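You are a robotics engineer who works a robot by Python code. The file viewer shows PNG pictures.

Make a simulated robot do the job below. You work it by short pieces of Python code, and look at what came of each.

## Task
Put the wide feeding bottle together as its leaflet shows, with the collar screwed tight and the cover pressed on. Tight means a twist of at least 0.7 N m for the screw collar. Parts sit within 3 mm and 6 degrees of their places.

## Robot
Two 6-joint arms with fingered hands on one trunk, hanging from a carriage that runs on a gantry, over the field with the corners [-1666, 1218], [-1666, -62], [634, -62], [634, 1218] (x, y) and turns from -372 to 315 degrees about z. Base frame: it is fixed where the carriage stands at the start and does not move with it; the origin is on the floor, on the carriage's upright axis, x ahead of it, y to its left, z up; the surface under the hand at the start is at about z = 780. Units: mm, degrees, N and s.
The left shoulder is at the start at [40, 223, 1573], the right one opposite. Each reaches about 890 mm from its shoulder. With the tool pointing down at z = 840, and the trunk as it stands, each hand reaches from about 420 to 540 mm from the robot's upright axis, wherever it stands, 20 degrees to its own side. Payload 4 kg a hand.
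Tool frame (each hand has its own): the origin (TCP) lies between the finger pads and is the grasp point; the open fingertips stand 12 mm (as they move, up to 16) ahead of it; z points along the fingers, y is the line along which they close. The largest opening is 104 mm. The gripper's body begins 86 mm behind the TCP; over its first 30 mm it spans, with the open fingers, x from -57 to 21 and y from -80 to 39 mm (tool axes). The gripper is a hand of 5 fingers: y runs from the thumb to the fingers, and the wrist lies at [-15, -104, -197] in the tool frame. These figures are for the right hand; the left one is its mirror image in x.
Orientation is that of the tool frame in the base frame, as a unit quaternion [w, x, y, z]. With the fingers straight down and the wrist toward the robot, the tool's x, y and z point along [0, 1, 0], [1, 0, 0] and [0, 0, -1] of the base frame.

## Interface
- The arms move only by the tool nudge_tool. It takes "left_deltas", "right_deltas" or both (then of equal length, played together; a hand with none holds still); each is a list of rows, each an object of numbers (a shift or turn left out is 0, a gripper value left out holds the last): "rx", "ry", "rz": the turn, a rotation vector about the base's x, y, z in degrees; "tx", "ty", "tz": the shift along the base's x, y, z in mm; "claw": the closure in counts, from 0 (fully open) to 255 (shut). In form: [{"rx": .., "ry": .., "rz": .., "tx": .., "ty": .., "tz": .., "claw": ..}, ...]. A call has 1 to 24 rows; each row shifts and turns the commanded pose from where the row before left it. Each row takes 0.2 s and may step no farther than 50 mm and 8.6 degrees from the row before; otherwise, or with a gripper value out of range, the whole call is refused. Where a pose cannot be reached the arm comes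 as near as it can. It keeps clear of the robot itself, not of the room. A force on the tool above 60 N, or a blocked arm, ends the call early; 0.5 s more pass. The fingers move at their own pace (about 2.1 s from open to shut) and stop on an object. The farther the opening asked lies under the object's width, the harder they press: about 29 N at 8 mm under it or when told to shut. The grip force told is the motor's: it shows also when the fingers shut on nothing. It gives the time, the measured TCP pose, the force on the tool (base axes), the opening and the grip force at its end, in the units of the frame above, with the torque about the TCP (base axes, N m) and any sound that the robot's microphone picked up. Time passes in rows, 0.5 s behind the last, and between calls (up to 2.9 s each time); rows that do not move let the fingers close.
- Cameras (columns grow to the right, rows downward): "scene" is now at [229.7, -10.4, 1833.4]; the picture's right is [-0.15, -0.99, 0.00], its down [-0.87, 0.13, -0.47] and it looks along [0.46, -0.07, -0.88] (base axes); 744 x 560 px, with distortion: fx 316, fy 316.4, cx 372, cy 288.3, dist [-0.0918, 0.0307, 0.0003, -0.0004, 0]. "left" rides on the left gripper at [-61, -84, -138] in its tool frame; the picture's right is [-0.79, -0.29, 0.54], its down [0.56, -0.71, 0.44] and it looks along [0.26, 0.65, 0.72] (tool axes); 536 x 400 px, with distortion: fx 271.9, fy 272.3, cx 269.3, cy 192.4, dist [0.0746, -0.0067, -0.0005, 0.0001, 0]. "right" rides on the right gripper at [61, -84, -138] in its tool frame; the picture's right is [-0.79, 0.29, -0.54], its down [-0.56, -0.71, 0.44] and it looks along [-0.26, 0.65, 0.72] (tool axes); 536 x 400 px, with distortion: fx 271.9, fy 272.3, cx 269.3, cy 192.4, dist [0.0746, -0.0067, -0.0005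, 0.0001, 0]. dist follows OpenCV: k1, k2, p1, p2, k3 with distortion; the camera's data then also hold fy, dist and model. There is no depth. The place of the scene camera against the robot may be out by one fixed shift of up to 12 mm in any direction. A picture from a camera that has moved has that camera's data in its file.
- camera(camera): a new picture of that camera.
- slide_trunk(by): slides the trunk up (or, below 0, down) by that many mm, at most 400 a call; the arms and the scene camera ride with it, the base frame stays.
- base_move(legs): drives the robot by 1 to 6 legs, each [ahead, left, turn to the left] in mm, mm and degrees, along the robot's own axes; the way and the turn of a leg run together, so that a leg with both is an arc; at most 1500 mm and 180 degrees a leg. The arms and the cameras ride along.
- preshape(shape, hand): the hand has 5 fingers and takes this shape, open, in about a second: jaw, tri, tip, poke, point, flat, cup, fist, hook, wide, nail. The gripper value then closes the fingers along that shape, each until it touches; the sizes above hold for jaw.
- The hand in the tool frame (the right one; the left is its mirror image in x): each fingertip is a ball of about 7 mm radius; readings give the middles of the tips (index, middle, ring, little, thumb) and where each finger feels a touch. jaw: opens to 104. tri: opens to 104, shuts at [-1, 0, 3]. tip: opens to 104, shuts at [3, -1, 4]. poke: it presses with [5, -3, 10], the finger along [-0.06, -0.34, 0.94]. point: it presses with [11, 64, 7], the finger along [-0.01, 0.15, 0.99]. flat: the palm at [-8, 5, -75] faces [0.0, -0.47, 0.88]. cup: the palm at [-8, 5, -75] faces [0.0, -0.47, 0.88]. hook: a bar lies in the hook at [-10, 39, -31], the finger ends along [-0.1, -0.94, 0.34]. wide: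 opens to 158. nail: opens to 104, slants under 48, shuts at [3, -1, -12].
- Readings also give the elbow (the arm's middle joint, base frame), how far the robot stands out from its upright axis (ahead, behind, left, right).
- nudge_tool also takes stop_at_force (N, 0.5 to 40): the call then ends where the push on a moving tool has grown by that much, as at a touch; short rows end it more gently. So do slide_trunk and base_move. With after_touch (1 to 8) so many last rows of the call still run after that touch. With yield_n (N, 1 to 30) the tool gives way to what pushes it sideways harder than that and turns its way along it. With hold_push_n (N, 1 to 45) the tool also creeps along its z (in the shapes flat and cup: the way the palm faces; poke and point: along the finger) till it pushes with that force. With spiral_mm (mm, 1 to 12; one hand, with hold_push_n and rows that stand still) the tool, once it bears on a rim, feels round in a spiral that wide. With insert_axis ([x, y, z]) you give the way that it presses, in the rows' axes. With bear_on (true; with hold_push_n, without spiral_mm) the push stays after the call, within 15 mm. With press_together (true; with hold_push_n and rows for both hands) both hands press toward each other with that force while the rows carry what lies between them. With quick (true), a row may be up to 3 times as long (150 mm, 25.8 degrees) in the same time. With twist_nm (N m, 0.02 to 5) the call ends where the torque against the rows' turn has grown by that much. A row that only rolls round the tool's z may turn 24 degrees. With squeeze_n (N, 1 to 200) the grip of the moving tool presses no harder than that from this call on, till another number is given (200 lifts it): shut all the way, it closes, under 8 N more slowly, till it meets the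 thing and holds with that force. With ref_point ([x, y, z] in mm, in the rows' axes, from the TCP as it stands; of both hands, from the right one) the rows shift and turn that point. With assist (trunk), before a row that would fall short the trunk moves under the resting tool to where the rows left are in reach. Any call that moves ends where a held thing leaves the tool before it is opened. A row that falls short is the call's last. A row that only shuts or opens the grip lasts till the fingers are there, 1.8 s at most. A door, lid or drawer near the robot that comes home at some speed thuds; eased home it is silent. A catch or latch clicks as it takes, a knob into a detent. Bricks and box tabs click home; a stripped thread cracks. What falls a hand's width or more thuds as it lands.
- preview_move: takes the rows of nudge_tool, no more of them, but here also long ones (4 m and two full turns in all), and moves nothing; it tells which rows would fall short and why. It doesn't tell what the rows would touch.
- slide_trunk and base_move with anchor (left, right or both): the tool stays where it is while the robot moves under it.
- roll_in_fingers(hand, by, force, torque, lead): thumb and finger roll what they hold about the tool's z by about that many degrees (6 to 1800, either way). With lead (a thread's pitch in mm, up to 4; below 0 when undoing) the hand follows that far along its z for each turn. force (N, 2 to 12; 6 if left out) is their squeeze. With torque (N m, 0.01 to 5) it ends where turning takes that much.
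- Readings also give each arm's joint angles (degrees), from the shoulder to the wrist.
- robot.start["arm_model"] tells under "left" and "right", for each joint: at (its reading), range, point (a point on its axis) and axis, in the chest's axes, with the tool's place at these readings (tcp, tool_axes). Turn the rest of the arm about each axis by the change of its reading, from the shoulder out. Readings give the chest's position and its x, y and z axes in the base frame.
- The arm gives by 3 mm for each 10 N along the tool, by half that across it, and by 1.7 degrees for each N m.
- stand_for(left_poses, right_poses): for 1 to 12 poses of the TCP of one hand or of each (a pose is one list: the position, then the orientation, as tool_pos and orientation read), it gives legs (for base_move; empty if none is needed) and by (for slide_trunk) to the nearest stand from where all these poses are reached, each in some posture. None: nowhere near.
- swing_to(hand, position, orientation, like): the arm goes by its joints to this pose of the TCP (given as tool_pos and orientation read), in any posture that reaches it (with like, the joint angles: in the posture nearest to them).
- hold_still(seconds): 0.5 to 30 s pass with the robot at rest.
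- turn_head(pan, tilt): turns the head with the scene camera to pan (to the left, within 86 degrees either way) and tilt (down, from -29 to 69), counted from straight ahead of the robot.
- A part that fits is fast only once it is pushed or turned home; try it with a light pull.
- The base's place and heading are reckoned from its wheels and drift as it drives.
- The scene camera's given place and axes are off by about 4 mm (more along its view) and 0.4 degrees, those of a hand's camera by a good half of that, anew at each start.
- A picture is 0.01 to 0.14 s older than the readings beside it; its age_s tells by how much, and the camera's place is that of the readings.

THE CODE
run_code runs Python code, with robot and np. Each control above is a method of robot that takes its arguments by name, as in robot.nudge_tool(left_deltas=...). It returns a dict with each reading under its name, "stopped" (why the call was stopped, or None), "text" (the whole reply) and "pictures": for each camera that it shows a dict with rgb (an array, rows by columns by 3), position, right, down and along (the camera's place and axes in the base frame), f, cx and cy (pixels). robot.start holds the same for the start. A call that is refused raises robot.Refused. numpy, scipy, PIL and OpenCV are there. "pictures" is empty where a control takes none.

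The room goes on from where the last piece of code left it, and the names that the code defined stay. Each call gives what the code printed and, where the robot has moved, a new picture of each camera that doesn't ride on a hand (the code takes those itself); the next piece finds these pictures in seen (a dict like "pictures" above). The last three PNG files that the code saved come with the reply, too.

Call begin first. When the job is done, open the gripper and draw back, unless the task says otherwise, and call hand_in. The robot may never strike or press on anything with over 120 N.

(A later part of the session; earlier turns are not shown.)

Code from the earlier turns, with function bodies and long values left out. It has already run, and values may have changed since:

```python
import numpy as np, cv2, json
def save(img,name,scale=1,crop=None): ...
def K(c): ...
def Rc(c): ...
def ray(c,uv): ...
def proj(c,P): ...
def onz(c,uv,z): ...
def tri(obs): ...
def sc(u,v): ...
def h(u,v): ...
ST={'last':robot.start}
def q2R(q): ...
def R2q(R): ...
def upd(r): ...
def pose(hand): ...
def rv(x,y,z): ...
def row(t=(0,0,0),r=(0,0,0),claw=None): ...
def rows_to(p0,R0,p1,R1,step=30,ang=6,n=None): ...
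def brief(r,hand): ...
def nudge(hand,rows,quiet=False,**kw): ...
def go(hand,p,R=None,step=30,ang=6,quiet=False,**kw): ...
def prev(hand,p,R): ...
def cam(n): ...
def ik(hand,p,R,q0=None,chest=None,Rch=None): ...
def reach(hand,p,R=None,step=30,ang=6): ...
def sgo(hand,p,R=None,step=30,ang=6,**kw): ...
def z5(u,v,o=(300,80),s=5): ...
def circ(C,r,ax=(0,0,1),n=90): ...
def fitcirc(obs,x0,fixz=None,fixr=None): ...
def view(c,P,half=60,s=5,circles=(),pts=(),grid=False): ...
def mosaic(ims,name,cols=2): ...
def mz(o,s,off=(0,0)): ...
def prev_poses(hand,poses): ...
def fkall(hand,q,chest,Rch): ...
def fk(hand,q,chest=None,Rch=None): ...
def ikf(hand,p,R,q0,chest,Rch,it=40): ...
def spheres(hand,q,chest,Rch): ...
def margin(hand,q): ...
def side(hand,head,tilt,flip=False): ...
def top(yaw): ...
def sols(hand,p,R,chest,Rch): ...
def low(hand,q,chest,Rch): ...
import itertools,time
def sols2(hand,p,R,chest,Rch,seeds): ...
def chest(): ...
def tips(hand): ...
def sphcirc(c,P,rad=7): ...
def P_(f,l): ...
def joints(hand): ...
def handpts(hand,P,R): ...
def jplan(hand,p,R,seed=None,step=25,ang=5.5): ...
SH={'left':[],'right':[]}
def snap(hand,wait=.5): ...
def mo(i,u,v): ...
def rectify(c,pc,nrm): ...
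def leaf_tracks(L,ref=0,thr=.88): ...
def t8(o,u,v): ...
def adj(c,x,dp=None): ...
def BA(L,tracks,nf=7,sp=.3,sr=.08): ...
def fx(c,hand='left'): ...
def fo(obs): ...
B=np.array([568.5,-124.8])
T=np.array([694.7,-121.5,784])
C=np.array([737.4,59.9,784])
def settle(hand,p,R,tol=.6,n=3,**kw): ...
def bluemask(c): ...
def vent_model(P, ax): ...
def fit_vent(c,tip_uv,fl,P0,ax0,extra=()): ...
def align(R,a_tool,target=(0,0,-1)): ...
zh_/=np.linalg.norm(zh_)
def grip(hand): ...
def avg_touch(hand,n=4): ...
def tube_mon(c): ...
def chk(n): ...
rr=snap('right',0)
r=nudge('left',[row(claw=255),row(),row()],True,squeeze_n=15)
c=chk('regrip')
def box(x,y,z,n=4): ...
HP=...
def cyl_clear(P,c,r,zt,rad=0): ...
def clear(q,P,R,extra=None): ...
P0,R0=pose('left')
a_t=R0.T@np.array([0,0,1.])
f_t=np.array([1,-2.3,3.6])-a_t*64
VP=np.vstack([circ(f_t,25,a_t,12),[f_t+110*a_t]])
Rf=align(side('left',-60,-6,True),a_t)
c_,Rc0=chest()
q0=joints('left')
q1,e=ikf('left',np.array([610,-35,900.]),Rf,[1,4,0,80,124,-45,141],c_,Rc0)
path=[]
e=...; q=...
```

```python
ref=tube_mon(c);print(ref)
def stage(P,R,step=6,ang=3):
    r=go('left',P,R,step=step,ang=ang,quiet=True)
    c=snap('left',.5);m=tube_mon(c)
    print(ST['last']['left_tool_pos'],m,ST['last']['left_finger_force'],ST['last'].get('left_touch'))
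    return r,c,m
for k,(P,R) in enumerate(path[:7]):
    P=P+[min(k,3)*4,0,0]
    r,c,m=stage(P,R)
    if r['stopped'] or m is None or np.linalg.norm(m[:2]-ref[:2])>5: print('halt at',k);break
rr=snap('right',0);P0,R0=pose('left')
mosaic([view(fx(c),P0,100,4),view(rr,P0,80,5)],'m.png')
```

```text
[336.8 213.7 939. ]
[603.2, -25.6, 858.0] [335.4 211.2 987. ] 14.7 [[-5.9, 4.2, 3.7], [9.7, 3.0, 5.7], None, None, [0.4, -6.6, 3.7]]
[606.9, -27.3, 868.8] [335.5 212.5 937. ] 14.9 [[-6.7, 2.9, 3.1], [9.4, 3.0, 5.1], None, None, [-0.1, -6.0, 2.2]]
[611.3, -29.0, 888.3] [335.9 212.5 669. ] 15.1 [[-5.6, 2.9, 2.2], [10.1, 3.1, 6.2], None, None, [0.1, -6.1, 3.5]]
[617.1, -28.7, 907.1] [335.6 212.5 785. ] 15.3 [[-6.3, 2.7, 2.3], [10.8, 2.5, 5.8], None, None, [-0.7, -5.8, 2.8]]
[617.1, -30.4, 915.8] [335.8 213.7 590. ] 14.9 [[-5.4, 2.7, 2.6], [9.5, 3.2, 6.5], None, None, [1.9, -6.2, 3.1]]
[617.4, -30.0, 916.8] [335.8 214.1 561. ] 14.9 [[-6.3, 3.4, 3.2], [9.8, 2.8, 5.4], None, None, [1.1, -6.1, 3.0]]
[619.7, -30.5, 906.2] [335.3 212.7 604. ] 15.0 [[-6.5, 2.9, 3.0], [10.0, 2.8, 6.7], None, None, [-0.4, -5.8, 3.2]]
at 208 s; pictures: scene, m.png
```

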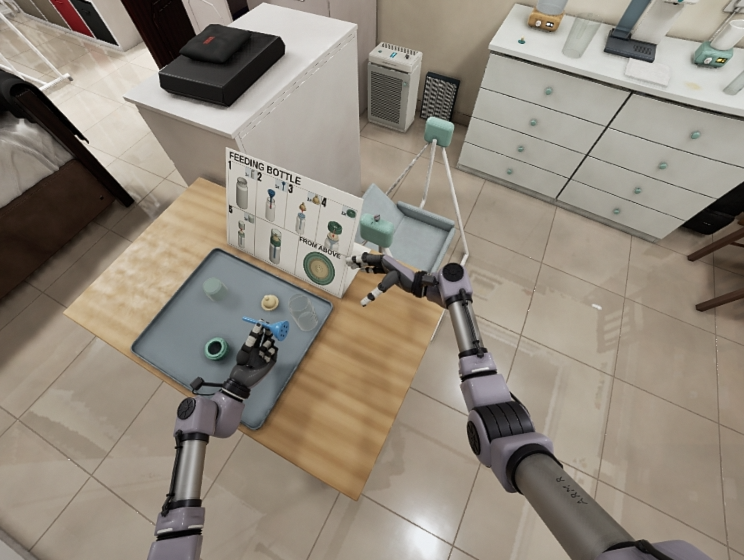

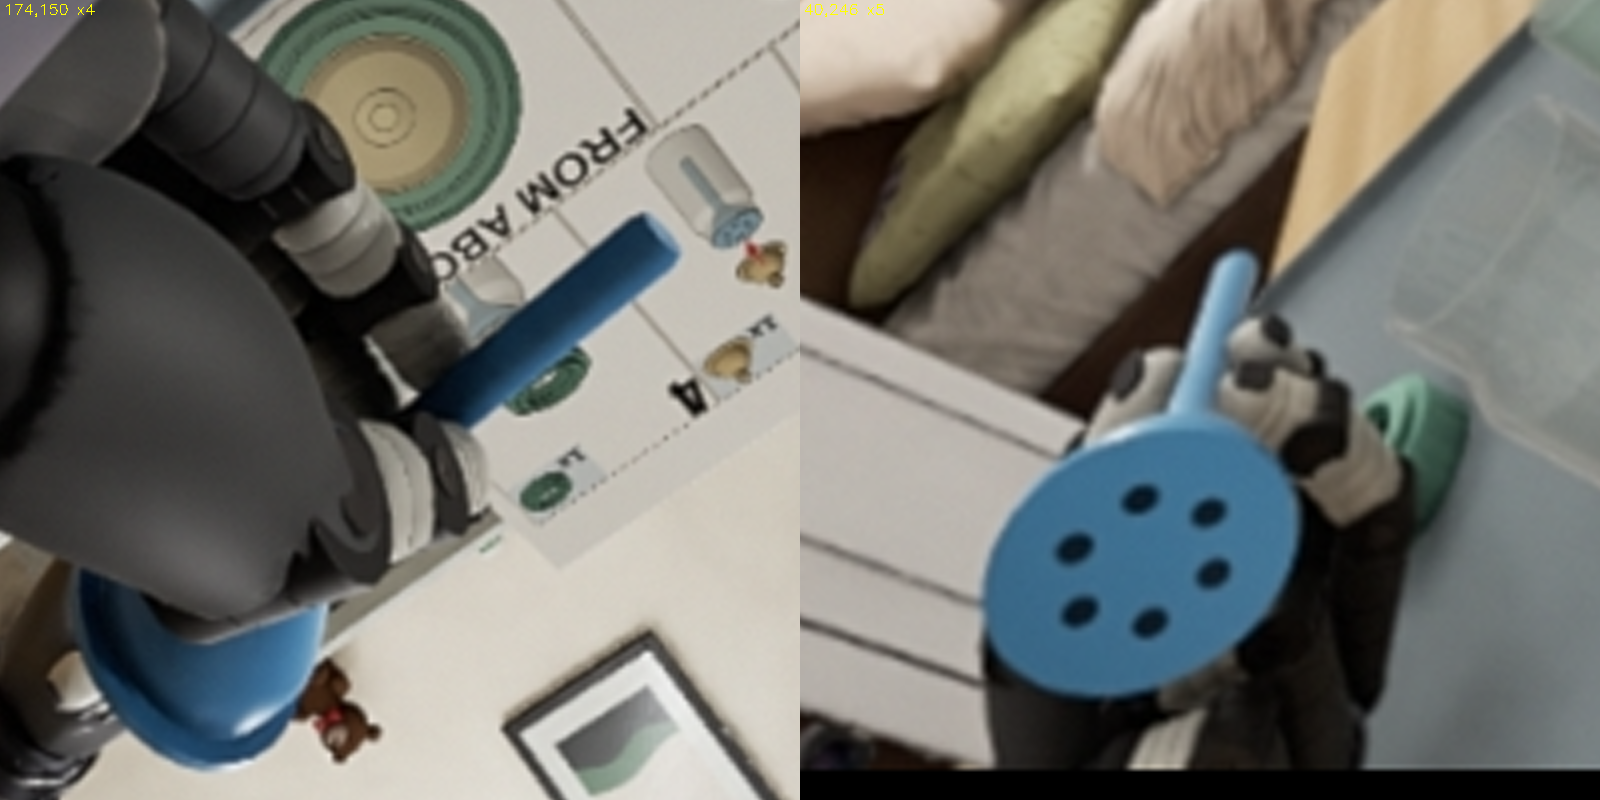

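```python
S8=SH['left'][-8:]
ims=[]
for c in S8:
    a=cv2.resize(c['rgb'][195:360,170:360],None,fx=2,fy=2,interpolation=cv2.INTER_CUBIC).copy()
    for u in range(0,380,40): cv2.line(a,(u,0),(u,6),(255,0,0),1);cv2.line(a,(u,324),(u,329),(255,0,0),1)
    ims.append(a)
    m=bluemask(c).astype(np.uint8);w=np.zeros_like(m);w[280:370,165:275]=1
    n,lab,st,ce=cv2.connectedComponentsWithStats(m*w);k=1+st[1:,4].argmax();print(st[k],ce[k])
mosaic(ims,'m.png',4)
```

```text
[ 190  292   61   47 1129] [223.3 319.5]
[ 191  292   63   51 1650] [222.1 319.3]
[ 192  293   61   49 1433] [224.6 321.1]
[ 202  303   52   38 1038] [230.1 322.8]
[ 198  302   56   40 1206] [228.  322.5]
[206 305  41  35 894] [228.1 323.5]
[ 200  303   53   37 1067] [228.7 322.3]
[ 199  302   55   40 1088] [230.4 322.8]
at 208 s; pictures: m.png
```

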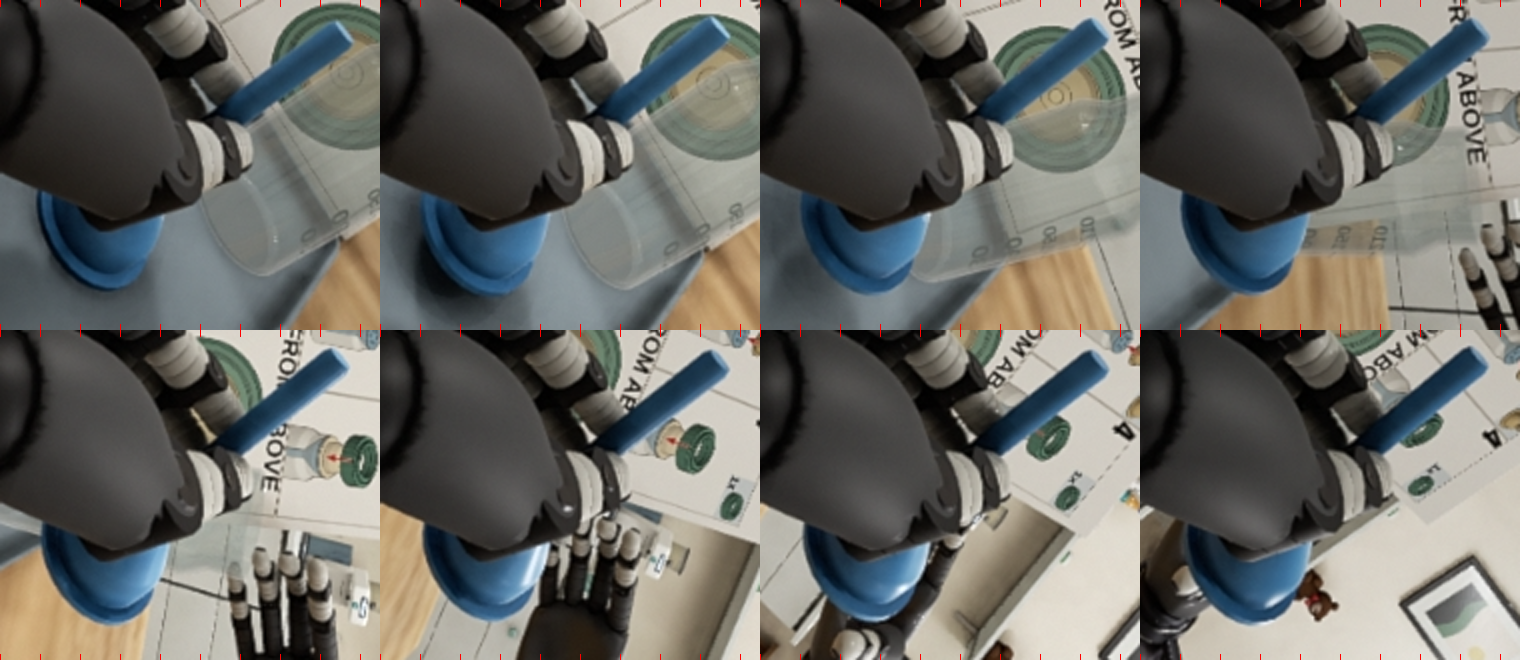

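```python
for k,(P,R) in list(enumerate(path))[7:]:
    P=P+[12,0,3]
    r,c,m=stage(P,R)
    if r['stopped'] or m is None or np.linalg.norm(m[:2]-ref[:2])>6: print('halt at',k);break
rr=snap('right',0);P0,R0=pose('left');c=fx(c)
vm=vent_model(P0+R0@f_t,R0@a_t)
mosaic([view(c,P0,100,4,vm),view(rr,P0,80,5,vm)],'m.png')
```

```text
[618.1, -32.4, 910.8] [335.7 214.6 679. ] 15.2 [[-6.1, 2.6, 3.0], [10.2, 3.1, 5.9], None, None, [-0.1, -6.6, 4.1]]
[619.2, -32.0, 907.3] [335.  214.3 743. ] 15.1 [[-5.9, 2.5, 3.5], [9.7, 2.8, 6.4], None, None, [-1.1, -5.4, 3.4]]
[621.4, -33.3, 897.7] [333.8 212.9 341. ] 15.2 [[-6.1, 2.9, 4.5], [9.1, 2.9, 6.2], None, None, [-0.6, -5.8, 3.2]]
[620.6, -33.7, 894.9] [334.5 214.5 424. ] 15.1 [[-6.5, 2.7, 3.2], [9.3, 3.1, 5.6], None, None, [0.3, -6.2, 3.1]]
[622.1, -33.9, 897.7] [335.5 215.3 362. ] 15.2 [[-5.7, 4.0, 3.3], [8.8, 2.8, 6.4], None, None, [0.6, -6.2, 3.3]]
[621.6, -35.6, 901.8] [334.7 214.6 363. ] 15.0 [[-5.9, 2.9, 2.8], [9.8, 3.3, 5.6], None, None, [0.5, -5.9, 3.1]]
at 221 s; pictures: scene, m.png
```

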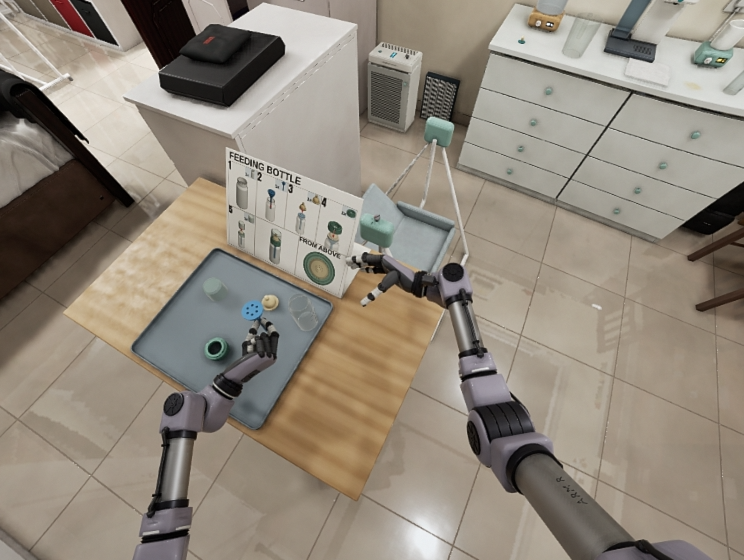

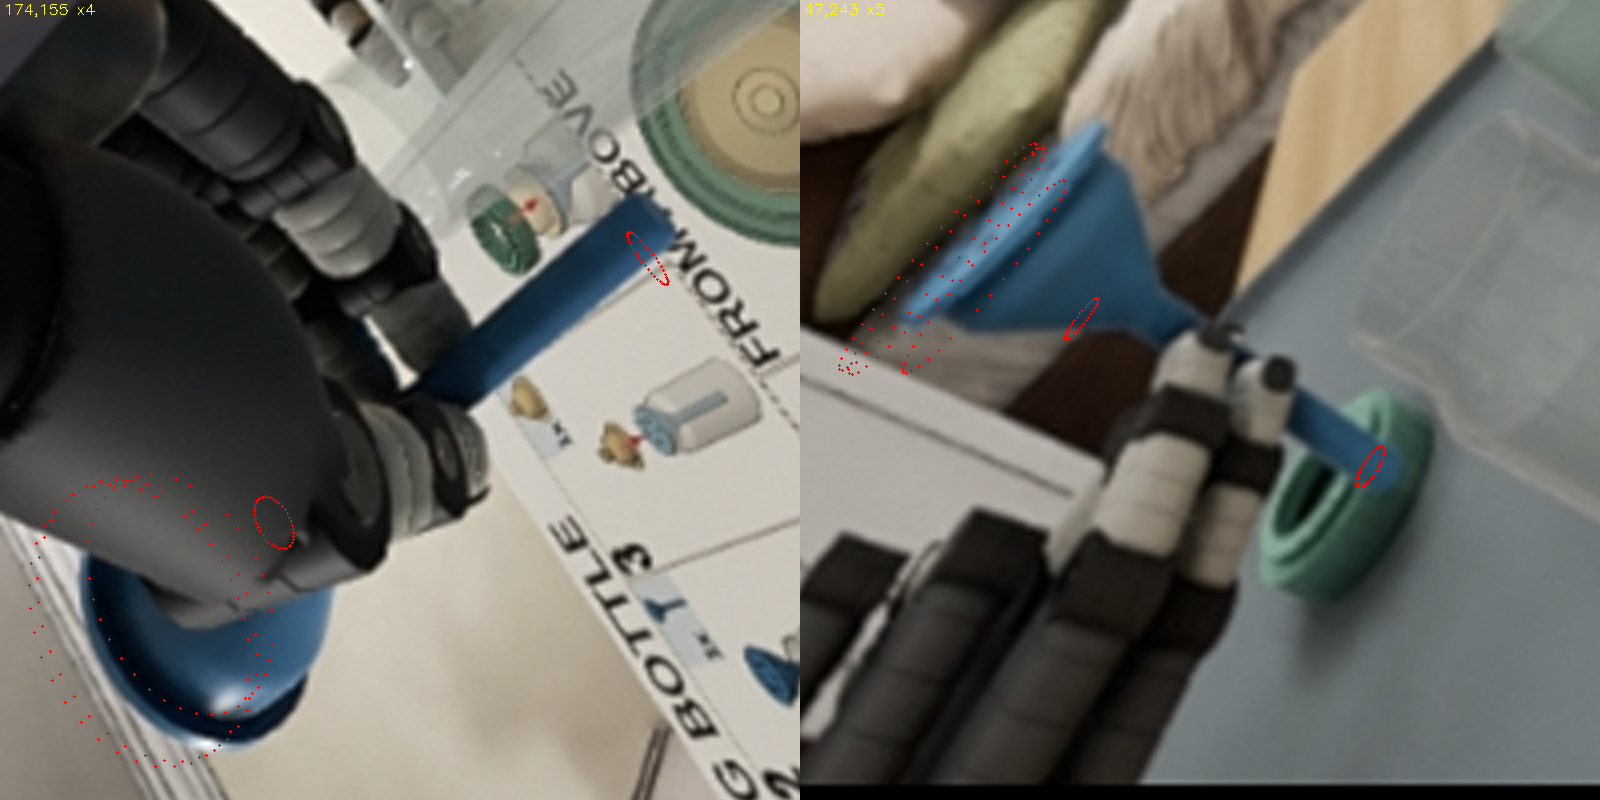

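```python
A=mz((174,155),4)
tip_uv=A(657,218); fl=P_(A,[(87,552),(80,600),(100,665),(160,725),(225,746),(280,728),(305,690)])
Pv,av=fit_vent(c,tip_uv,fl,P0+R0@f_t,R0@a_t+[.001,.002,0],[P0+R0@np.array([1,-1.6,4.0])])
a_t=R0.T@av;f_t=R0.T@(Pv-P0);print(Pv,np.round(av,3).tolist(),f_t,np.round(a_t,3).tolist())
vm=vent_model(Pv,av)
mosaic([view(c,P0,100,4,vm),view(rr,P0,80,5,vm)],'m.png')
c_,Rc0=chest();q=joints('left')
Rf=align(side('left',-52,-10,True),a_t)
for p in [np.r_[Pv[:2],1000],np.r_[Pv[:2],1038],np.r_[B,1038],np.r_[B,992]]:
    P=p-Rf@f_t;q,e=ikf('left',P,Rf,q,c_,Rc0);print(P,q.round(),round(e),round(margin('left',q)),clear(q,P,Rf))
```

```text
res [-0.2 -0.   1.1  0.6  1.1  0.2  0.6  0.2  0.3  0.3]
[628.9 -43.5 961.2] [-0.066, 0.092, -0.994] [58.  -2.6 16.5] [-0.977, 0.014, -0.214]
[625.3 -41.6 939.8] [ -8.  17.   0.  96. 127. -35. 153.] 0 19 {'floor': 39, 'bottle': 24, 'collar': 85, 'teat': 123}
[625.3 -41.6 977.8] [-10.  18.   0. 105. 119. -30. 164.] 0 8 {'floor': 77, 'bottle': 51, 'collar': 103, 'teat': 155}
[ 564.9 -122.9  977.8] [ -5.  -2.   0. 103.  93. -35. 172.] 1 0 {'floor': 77, 'bottle': 37, 'collar': 150, 'teat': 153}
[ 564.9 -122.9  931.8] [ -3.   0.   0.  92. 107. -36. 157.] 0 15 {'floor': 31, 'bottle': -4, 'collar': 136, 'teat': 113}
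at 221 s; pictures: m.png
```

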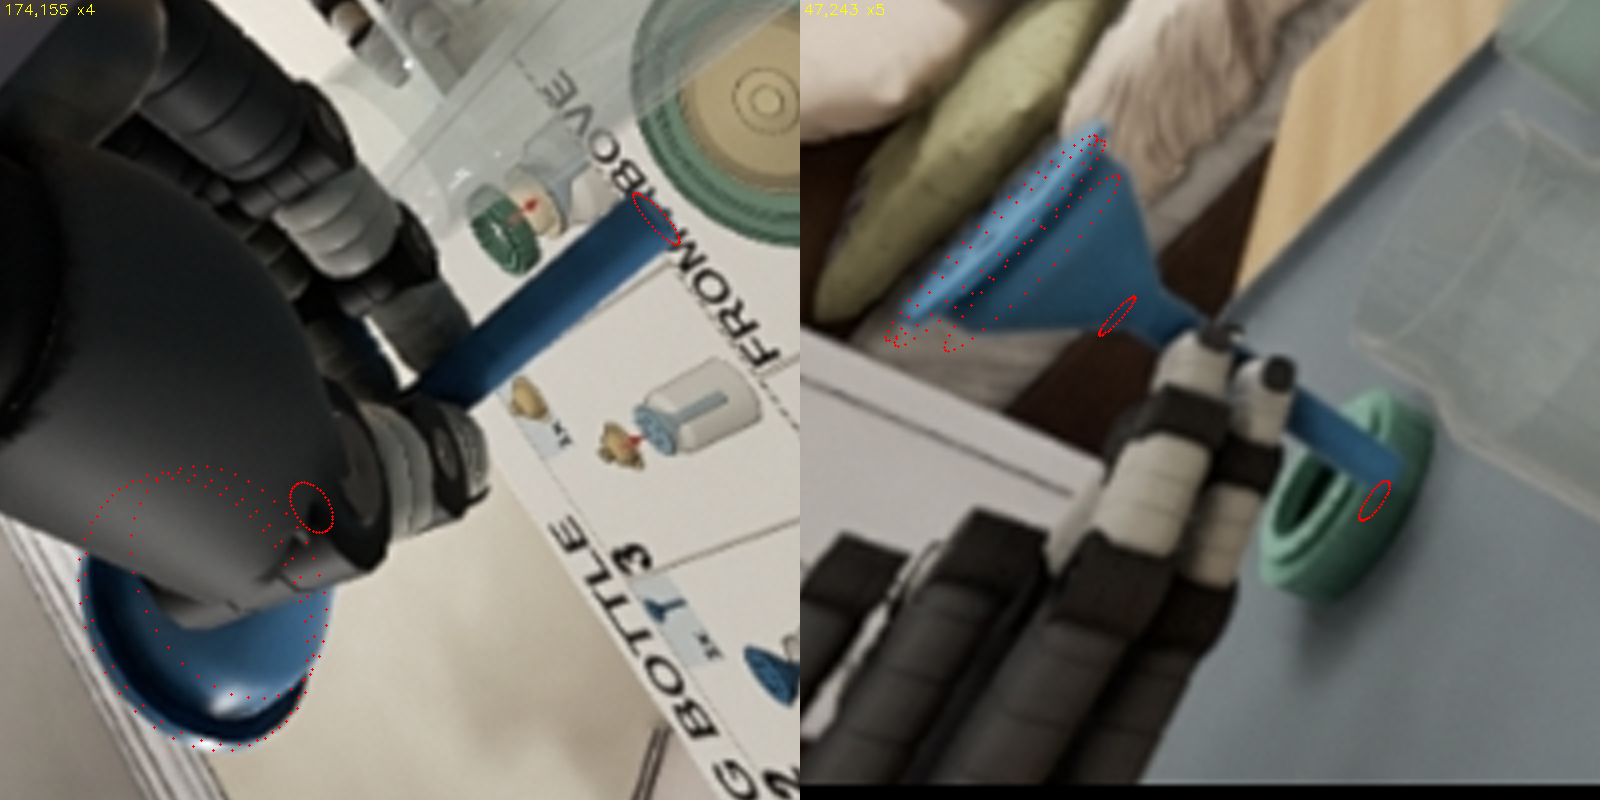

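```python
Rf=align(side('left',-50,-10,True),a_t)
tip_t=f_t+110*a_t
best=None
for sg in (-7,7):
    Rt=Rf@rv(0,0,sg);P=np.r_[B,928]-Rt@tip_t;q,e=ikf('left',P,Rt,joints('left'),c_,Rc0);print(sg,P,q.round(),round(e),round(margin('left',q)))
    if best is None or margin('left',q)>best[0]: best=(margin('left',q),Rt,P)
_,Rt,PA=best
assert best[0]>5
r,c,m=stage(np.r_[P0[:2],940],Rt)
r,c,m=stage(np.r_[P0[:2],PA[2]],Rt)
r,c,m=stage(PA,Rt)
rr=snap('right',0);P0,R0=pose('left');c=fx(c)
vm=vent_model(P0+R0@f_t,R0@a_t)+[(np.r_[B,911.5],24.5)]
mosaic([view(c,P0-[0,0,30],133,3,vm),view(rr,P0-[0,0,20],100,4,vm)],'m.png') if False else mosaic([view(c,P0-[0,0,30],100,4,vm),view(rr,P0-[0,0,20],100,4,vm)],'m.png')
```

```text
-7 [ 569.4 -119.2  977.6] [ -5.   0.   0. 100. 107. -34. 166.] 0 6
7 [ 560.3 -127.   977.2] [ -6.  -8.   0. 106.  77. -34. 172.] 12 0
[621.3, -36.1, 939.5] [334.2 215.5 347. ] 14.9 [[-6.3, 2.8, 2.7], [9.1, 3.5, 5.3], None, None, [0.5, -5.9, 2.8]]
[621.5, -34.1, 977.4] [334.5 215.7 148. ] 15.1 [[-5.5, 2.7, 2.8], [8.6, 1.6, 5.9], None, None, [-0.7, -6.0, 4.6]]
[569.4, -119.0, 978.0] [333.9 217.3 161. ] 14.4 [[-5.7, 3.8, 3.2], [9.3, 1.4, 5.6], None, None, [0.2, -6.3, 4.4]]
at 229 s; pictures: scene, m.png
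```

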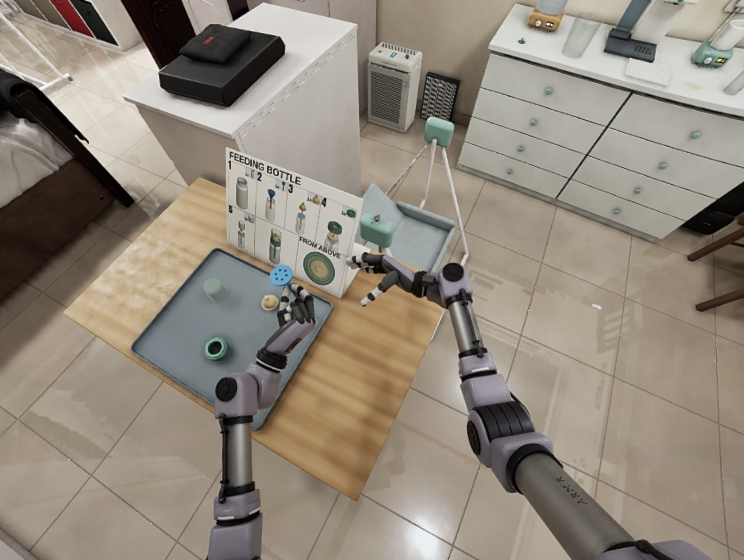

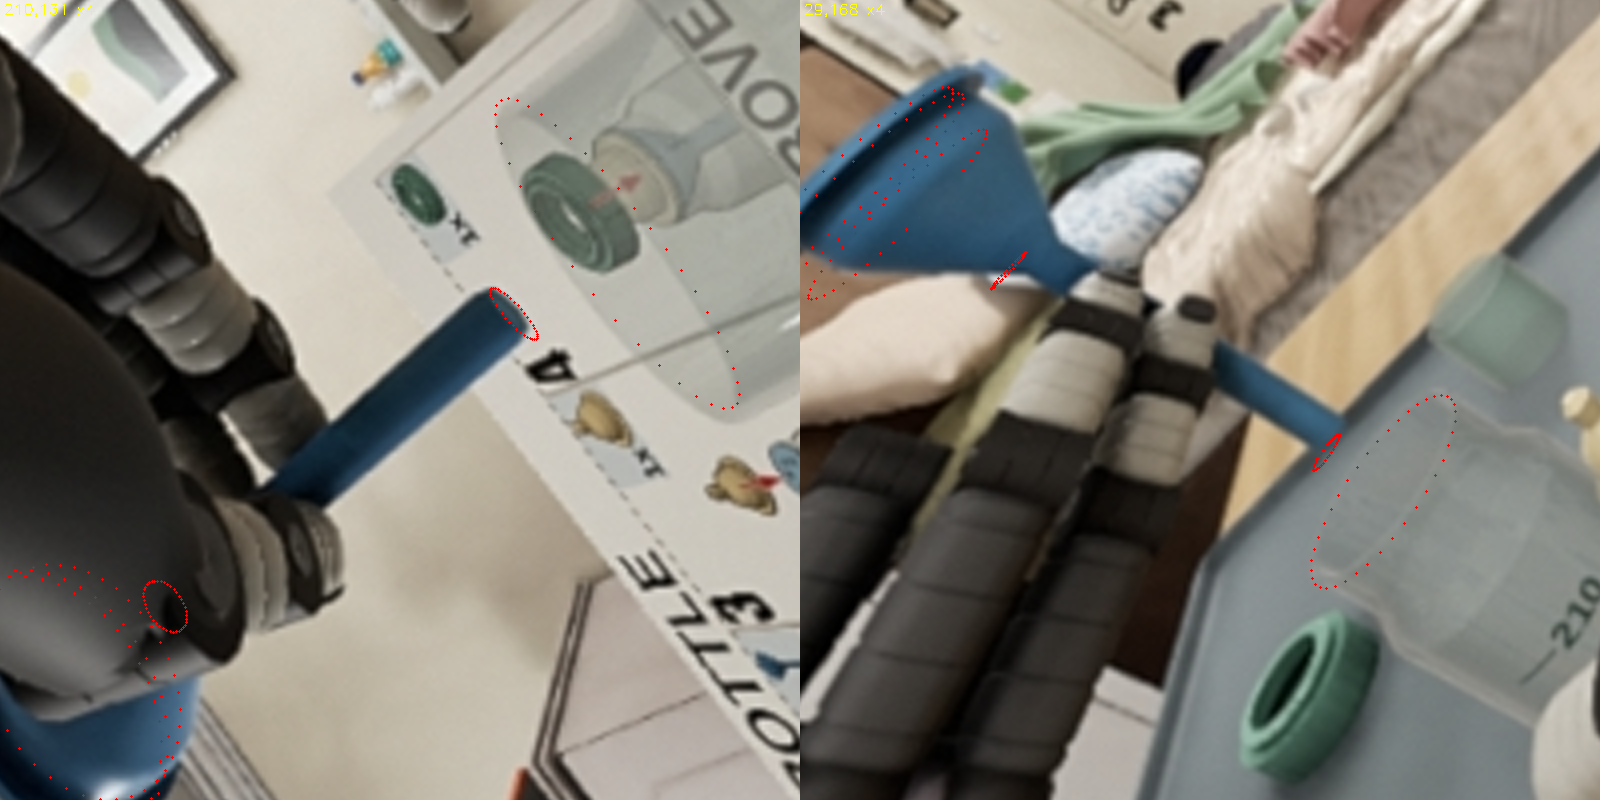

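```python
r,c,m=stage(np.r_[B,905]-Rt@tip_t,Rt)
r,c,m=stage(np.r_[B,888]-Rf@tip_t,Rf)
rr=snap('right',0);P0,R0=pose('left');c=fx(c)
vm=vent_model(P0+R0@f_t,R0@a_t)+[(np.r_[B,911.5],24.5)]
mosaic([view(c,P0-[0,0,10],100,4,vm),view(rr,P0-[0,0,0],100,4,vm)],'m.png');print(tips('left'))
```

```text
[567.9, -120.6, 953.2] [310.6 237.6  39. ] 15.1 [[-5.6, 3.1, 2.5], [9.0, 2.7, 5.9], None, None, [0.5, -6.0, 3.9]]
[565.1, -123.8, 938.1] [296.5 250.    2. ] 14.9 [[-5.5, 3.1, 2.6], [9.6, 2.1, 5.4], None, None, [-0.1, -7.1, 3.5]]
[[ 563.7 -132.4  933. ]
 [ 560.6 -129.6  949. ]
 [ 524.5  -68.2  950.8]
 [ 520.8  -60.1  965. ]
 [ 575.3 -118.6  939.3]]
at 233 s; pictures: scene, m.png
```

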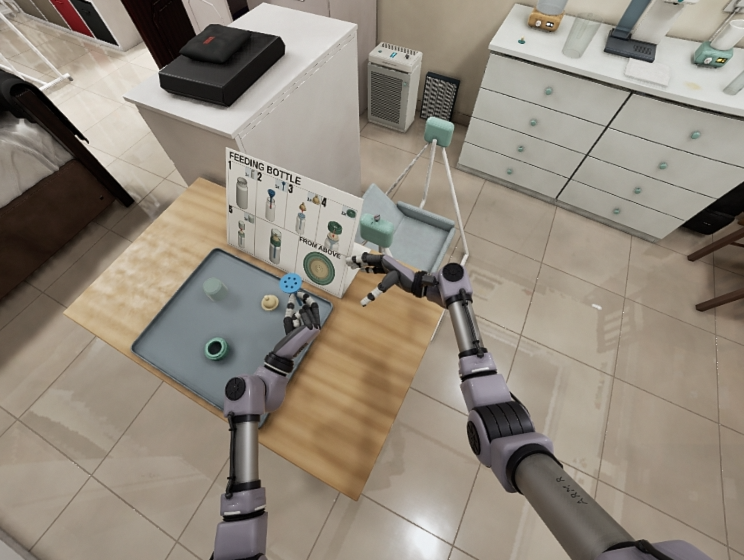

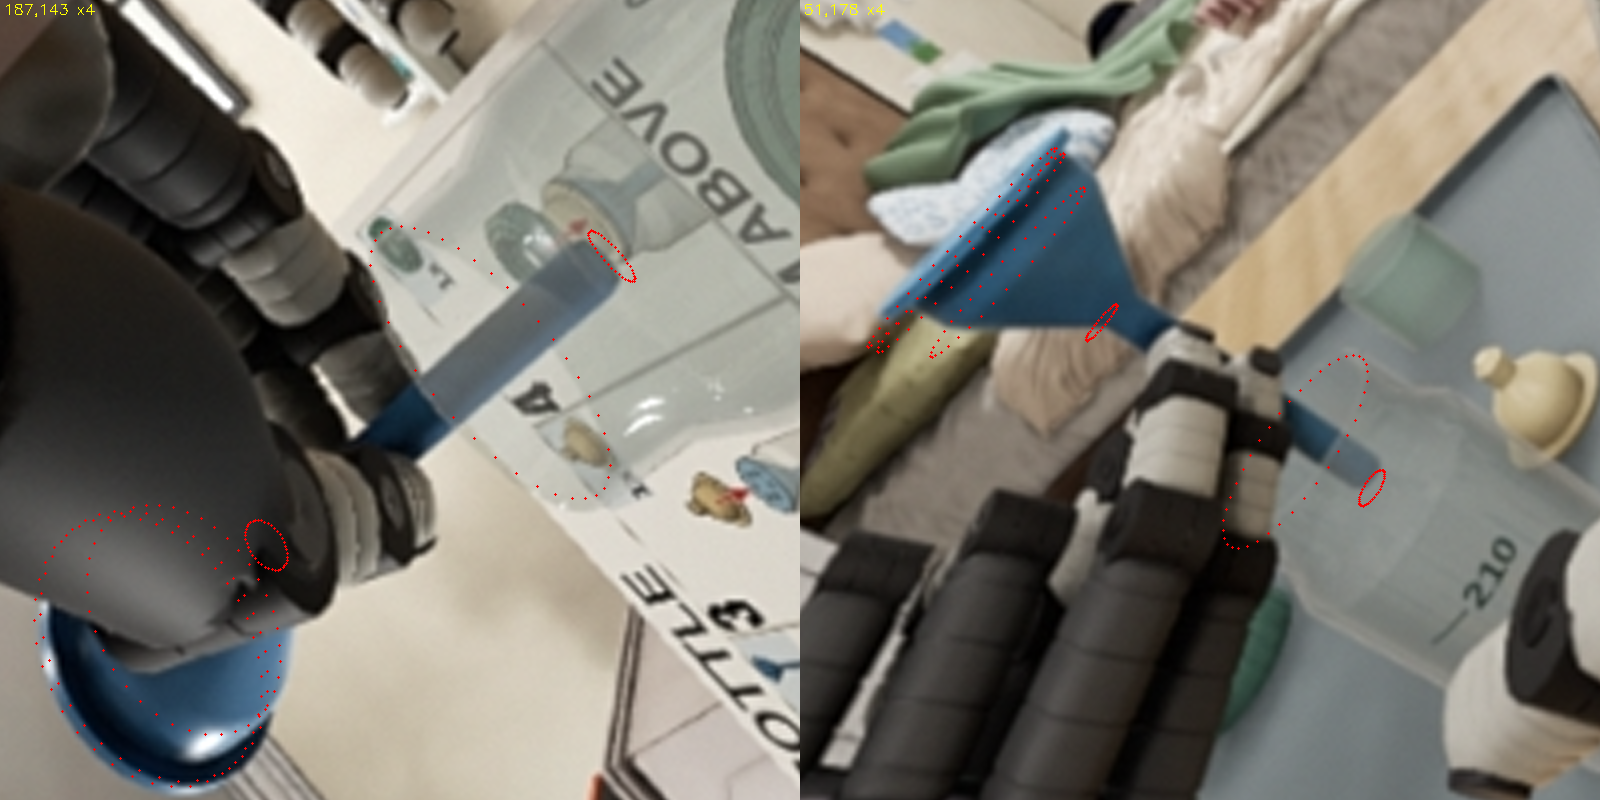

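```python
r=nudge('left',[row((0,0,-1.5))]*2+[row()],stop_at_force=2)
r=nudge('left',[row(claw=222),row(),row()]);grip('left');print([l for l in r['text'].split('\n') if 'heard' in l])
c=fx(snap('left',.5));rr=snap('right',0);P0,R0=pose('left')
mosaic([view(c,P0-[0,0,10],100,4),view(rr,P0-[0,0,0],100,4)],'m.png')
```

```text
left t 233.4 pos [ 565.1 -123.4  936.4] y [-0.766, -0.642, -0.013] z [0.625, -0.75, 0.216] F [0.0, -0.2, 0.7] T [-0.01, -0.02, 0.01] open 2.2 gf 15.1 J [-3.7, -1.1, 0.0, 93.8, 105.9, -33.9, 157.7] STOP: None
left t 235.2 pos [ 565.2 -123.3  936.4] y [-0.766, -0.642, -0.013] z [0.625, -0.75, 0.216] F [0.2, 0.0, 1.0] T [-0.04, -0.02, -0.02] open 12.6 gf 0.0 J [-3.7, -1.1, 0.0, 93.8, 105.9, -33.9, 157.7] STOP: None
  open 12.6 gf 0.0 touch None tips [[-6.4, 14.8, 3.4], [10.5, 13.6, 4.1], [25.9, -6.8, -55.9], [42.4, -8.5, -61.0], [-0.3, -15.1, 2.7]]
[]
at 236 s; pictures: scene, m.png
```

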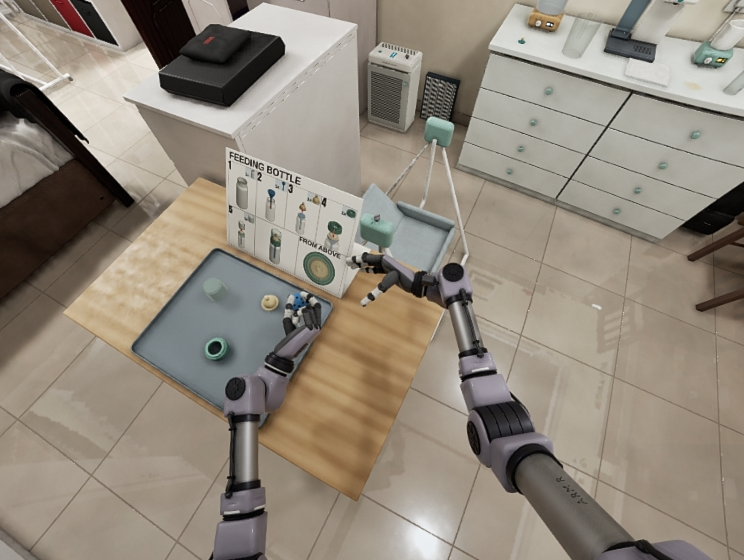

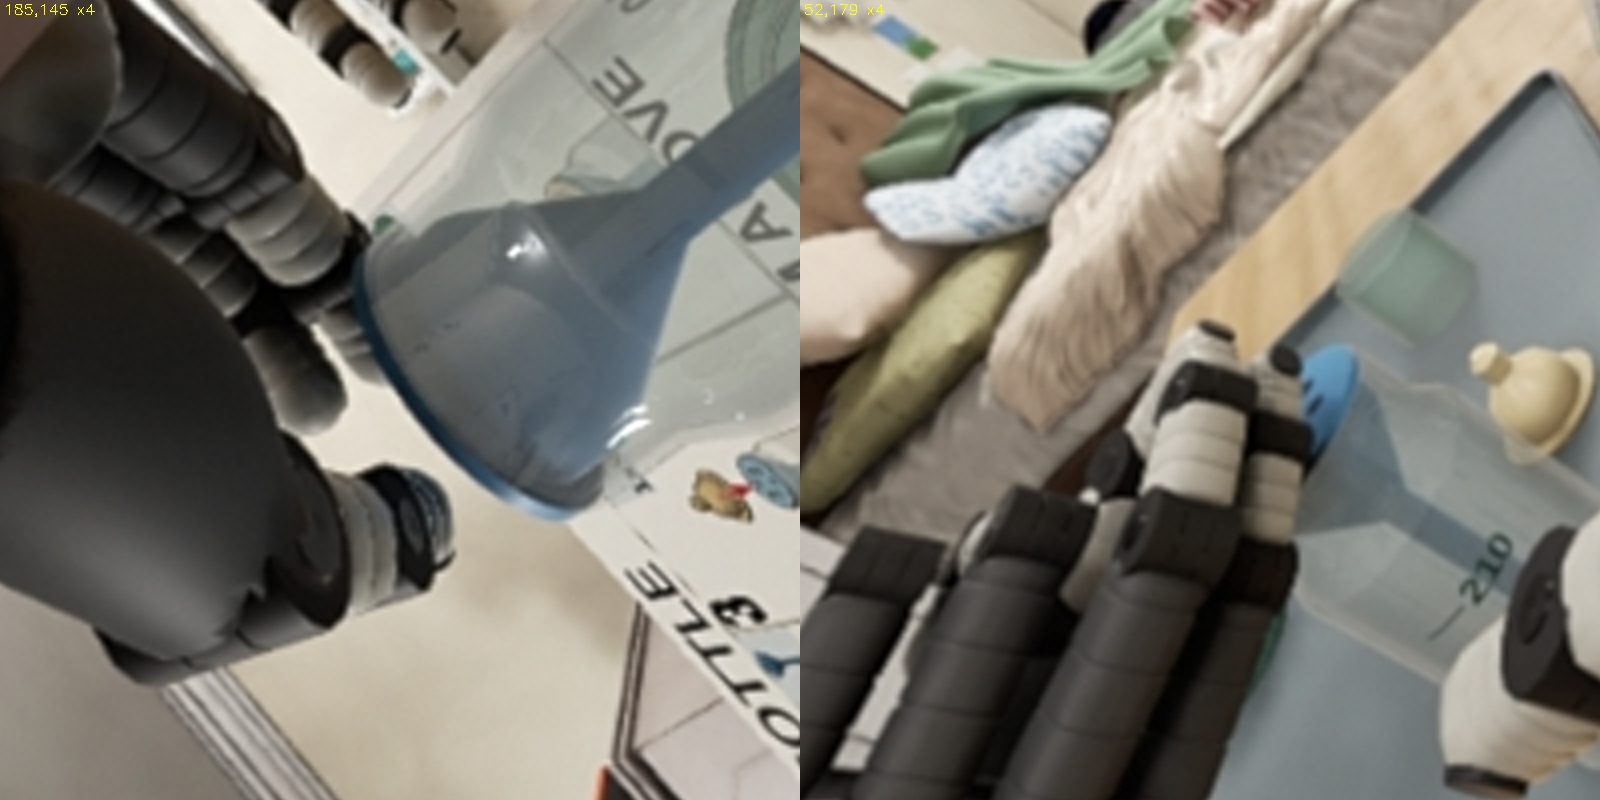

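```python
P0,R0=pose('left');zf=np.r_[R0[:2,2],0];zf/=np.linalg.norm(zf)
r=nudge('left',[row((0,0,6))]*3+[row(-zf*12+[0,0,1])]*3)
f1=fx(snap('left',.8));rr=snap('right',0)
cs=[(np.r_[B,913.5],24.6),(np.r_[B,784],29.5)]
mosaic([view(f1,np.r_[B,880],100,4,cs),view(rr,np.r_[B,880],100,4,cs)],'m.png')
rows=jplan('left',[625,-55,990],side('left',-100,35),[-5,10,0,105,60,-35,20])
```

```text
left t 237.4 pos [541.6 -94.1 955.8] y [-0.765, -0.644, -0.012] z [0.627, -0.749, 0.212] F [-0.3, 0.0, -1.6] T [0.0, 0.0, 0.01] open 12.6 gf 0.0 J [-10.6, -3.0, 0.0, 104.5, 98.2, -33.6, 164.7] STOP: None
q1 [ -3. -10.   0. 117.  -2. -51.  59.] n 37 min margin 3 low arm 845 low hand 874
tcp path [[542.0, -96.0, 958.0], [548.0, -100.0, 974.0], [553.0, -103.0, 985.0], [563.0, -100.0, 988.0], [582.0, -89.0, 987.0], [614.0, -65.0, 988.0]]
every row is in reach
at 238 s; pictures: scene, m.png
```

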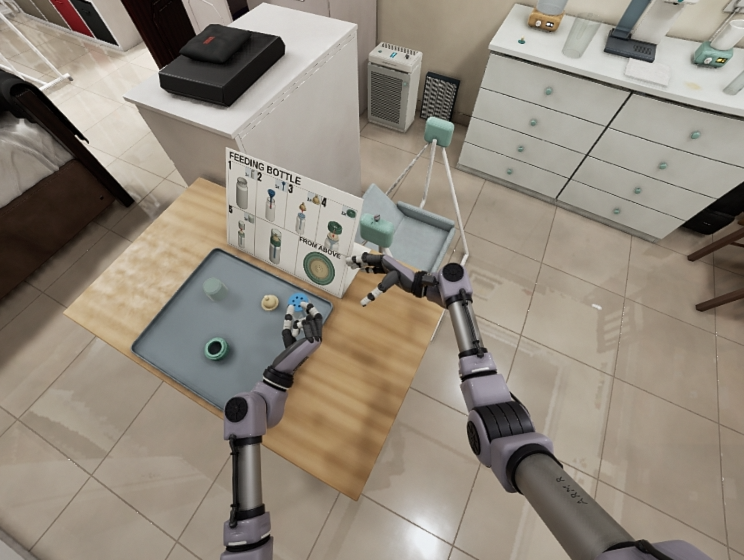

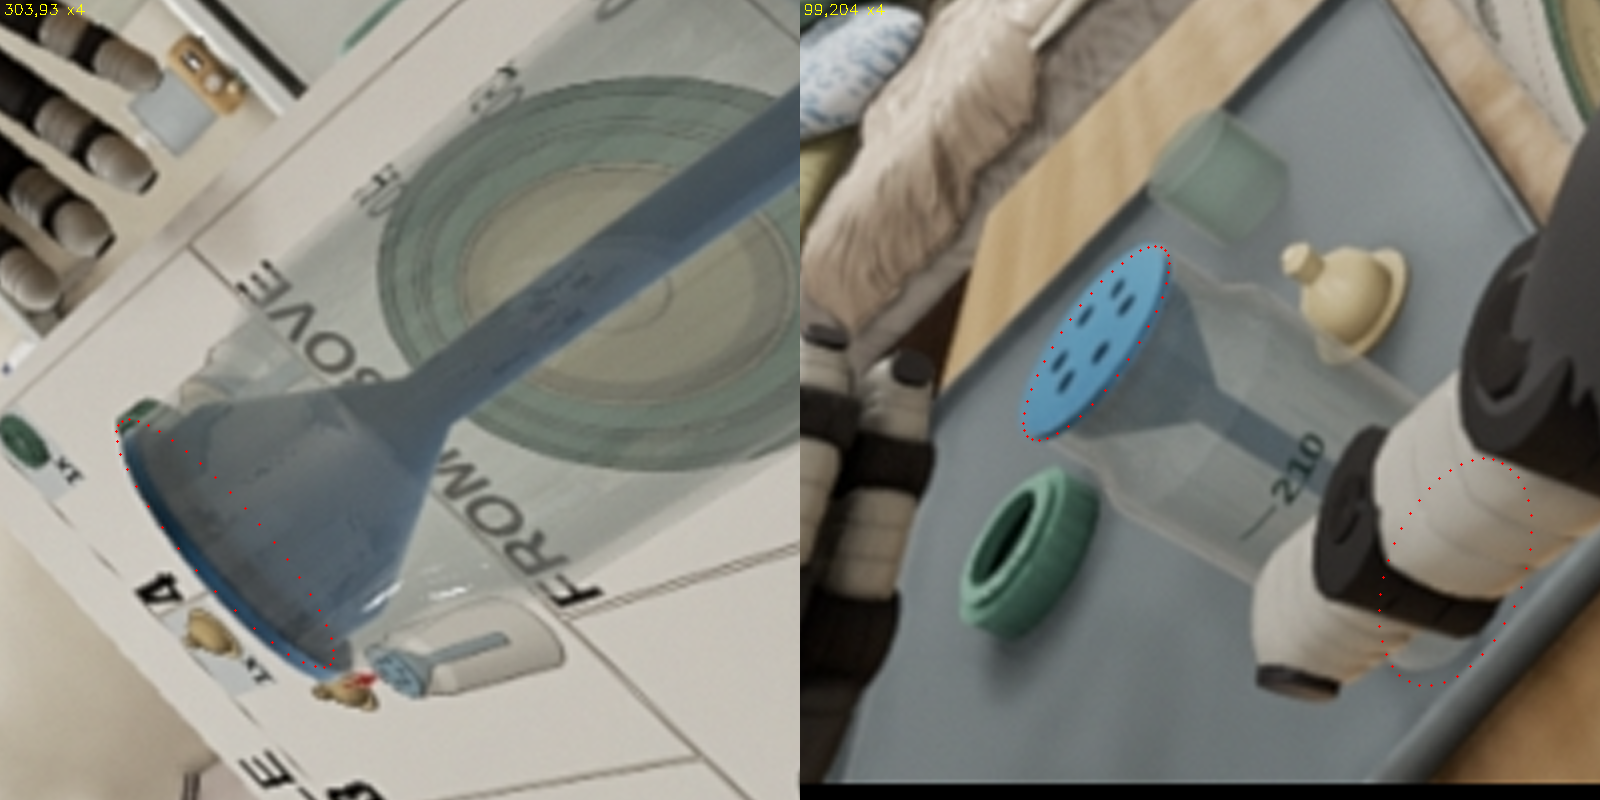

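```python
def path_clear(rows,hand='left'):
    P,R=pose(hand);q=joints(hand);c_,Rc0=chest();mn={}
    for w in rows:
        P=P+[w['tx'],w['ty'],w['tz']];R=rv(w['rx'],w['ry'],w['rz'])@R
        q,e=ikf(hand,P,R,q,c_,Rc0)
        for k,v in clear(q,P,R).items(): mn[k]=min(mn.get(k,999),v)
    print(mn);return min(mn.values())
P0,R0=pose('left')
rows=rows_to(P0,R0,[600,-25,960],R0@rv(0,0,-15),step=15);assert path_clear(rows)>8;nudge('left',rows)
rows=jplan('left',[625,-10,975],side('left',-110,12),[-10,13,0,100,70,-24,20]);assert path_clear(rows)>8;nudge('left',rows)
rows=jplan('left',[680,-90,985],top(-95),[20,6,0,100,20,-80,-10]);assert path_clear(rows)>8;nudge('left',rows)
g1=fx(snap('left',1))
sgo('left',[640,-100,965],top(-100));g2=fx(snap('left',1))
sgo('left',[640,-50,975],top(-75));g3=fx(snap('left',1))
mosaic([view(g,np.r_[B,900],64,5,cs) for g in (g1,g2,g3)]+[view(g1,T+[0,0,10],40,8,[(T+[0,0,2],24.7)])],'m.png')
```

```text
{'floor': 39, 'bottle': 28, 'collar': 123, 'teat': 149}
left t 240.1 pos [600.6 -23.8 958.7] y [-0.779, -0.578, 0.244] z [0.624, -0.752, 0.213] F [-1.0, -0.2, -0.6] T [0.04, -0.01, 0.03] open 12.6 gf 0.0 J [-11.3, 17.0, 0.0, 95.2, 146.0, -39.9, 148.3] STOP: None
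q1 [-14.  12.   0. 115.  45. -23.  50.] n 36 min margin 13 low arm 827 low hand 840
tcp path [[601.0, -24.0, 959.0], [596.0, -26.0, 952.0], [595.0, -25.0, 952.0], [598.0, -23.0, 956.0], [606.0, -19.0, 962.0], [622.0, -11.0, 973.0]]
every row is in reach
{'floor': 38, 'bottle': 35, 'collar': 77, 'teat': 119}
left t 248.2 pos [624.6 -10.6 975.2] y [0.939, -0.344, -0.003] z [-0.337, -0.918, -0.21] F [-0.8, -0.6, -0.2] T [-0.01, 0.0, -0.01] open 12.6 gf 0.1 J [-14.2, 11.9, 0.0, 114.7, 44.3, -23.3, 50.3] STOP: None
q1 [ 30.   3.   0.  92.  26. -92. -33.] n 20 min margin 13 low arm 940 low hand 880
tcp path [[625.0, -11.0, 975.0], [631.0, -45.0, 954.0], [641.0, -70.0, 943.0], [653.0, -84.0, 943.0], [666.0, -90.0, 957.0], [680.0, -90.0, 985.0]]
every row is in reach
{'floor': 128, 'bottle': 58, 'collar': 116, 'teat': 111}
left t 252.7 pos [680.6 -90.3 983.7] y [-0.092, -0.996, 0.0] z [-0.006, 0.0, -1.0] F [-0.3, 0.7, -0.1] T [0.03, 0.04, -0.01] open 12.6 gf 0.0 J [30.4, 3.6, 0.0, 91.6, 26.7, -92.0, -32.9] STOP: None
left t 254.5 pos [ 638.6 -100.6  966.7] y [-0.171, -0.985, -0.003] z [0.01, 0.001, -1.0] F [0.5, -0.3, 0.0] T [0.01, -0.01, -0.02] open 12.6 gf 0.0 J [27.6, -2.1, 0.0, 93.2, 22.6, -92.3, -37.8] STOP: None
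left t 256.9 pos [640.  -50.9 976.1] y [0.258, -0.966, 0.01] z [0.001, -0.01, -1.0] F [0.2, 0.7, 0.1] T [-0.03, 0.02, -0.01] open 12.6 gf 0.0 J [18.2, -4.2, 0.0, 107.6, 8.0, -90.2, -17.3] STOP: None
at 258 s; pictures: scene, m.png
```

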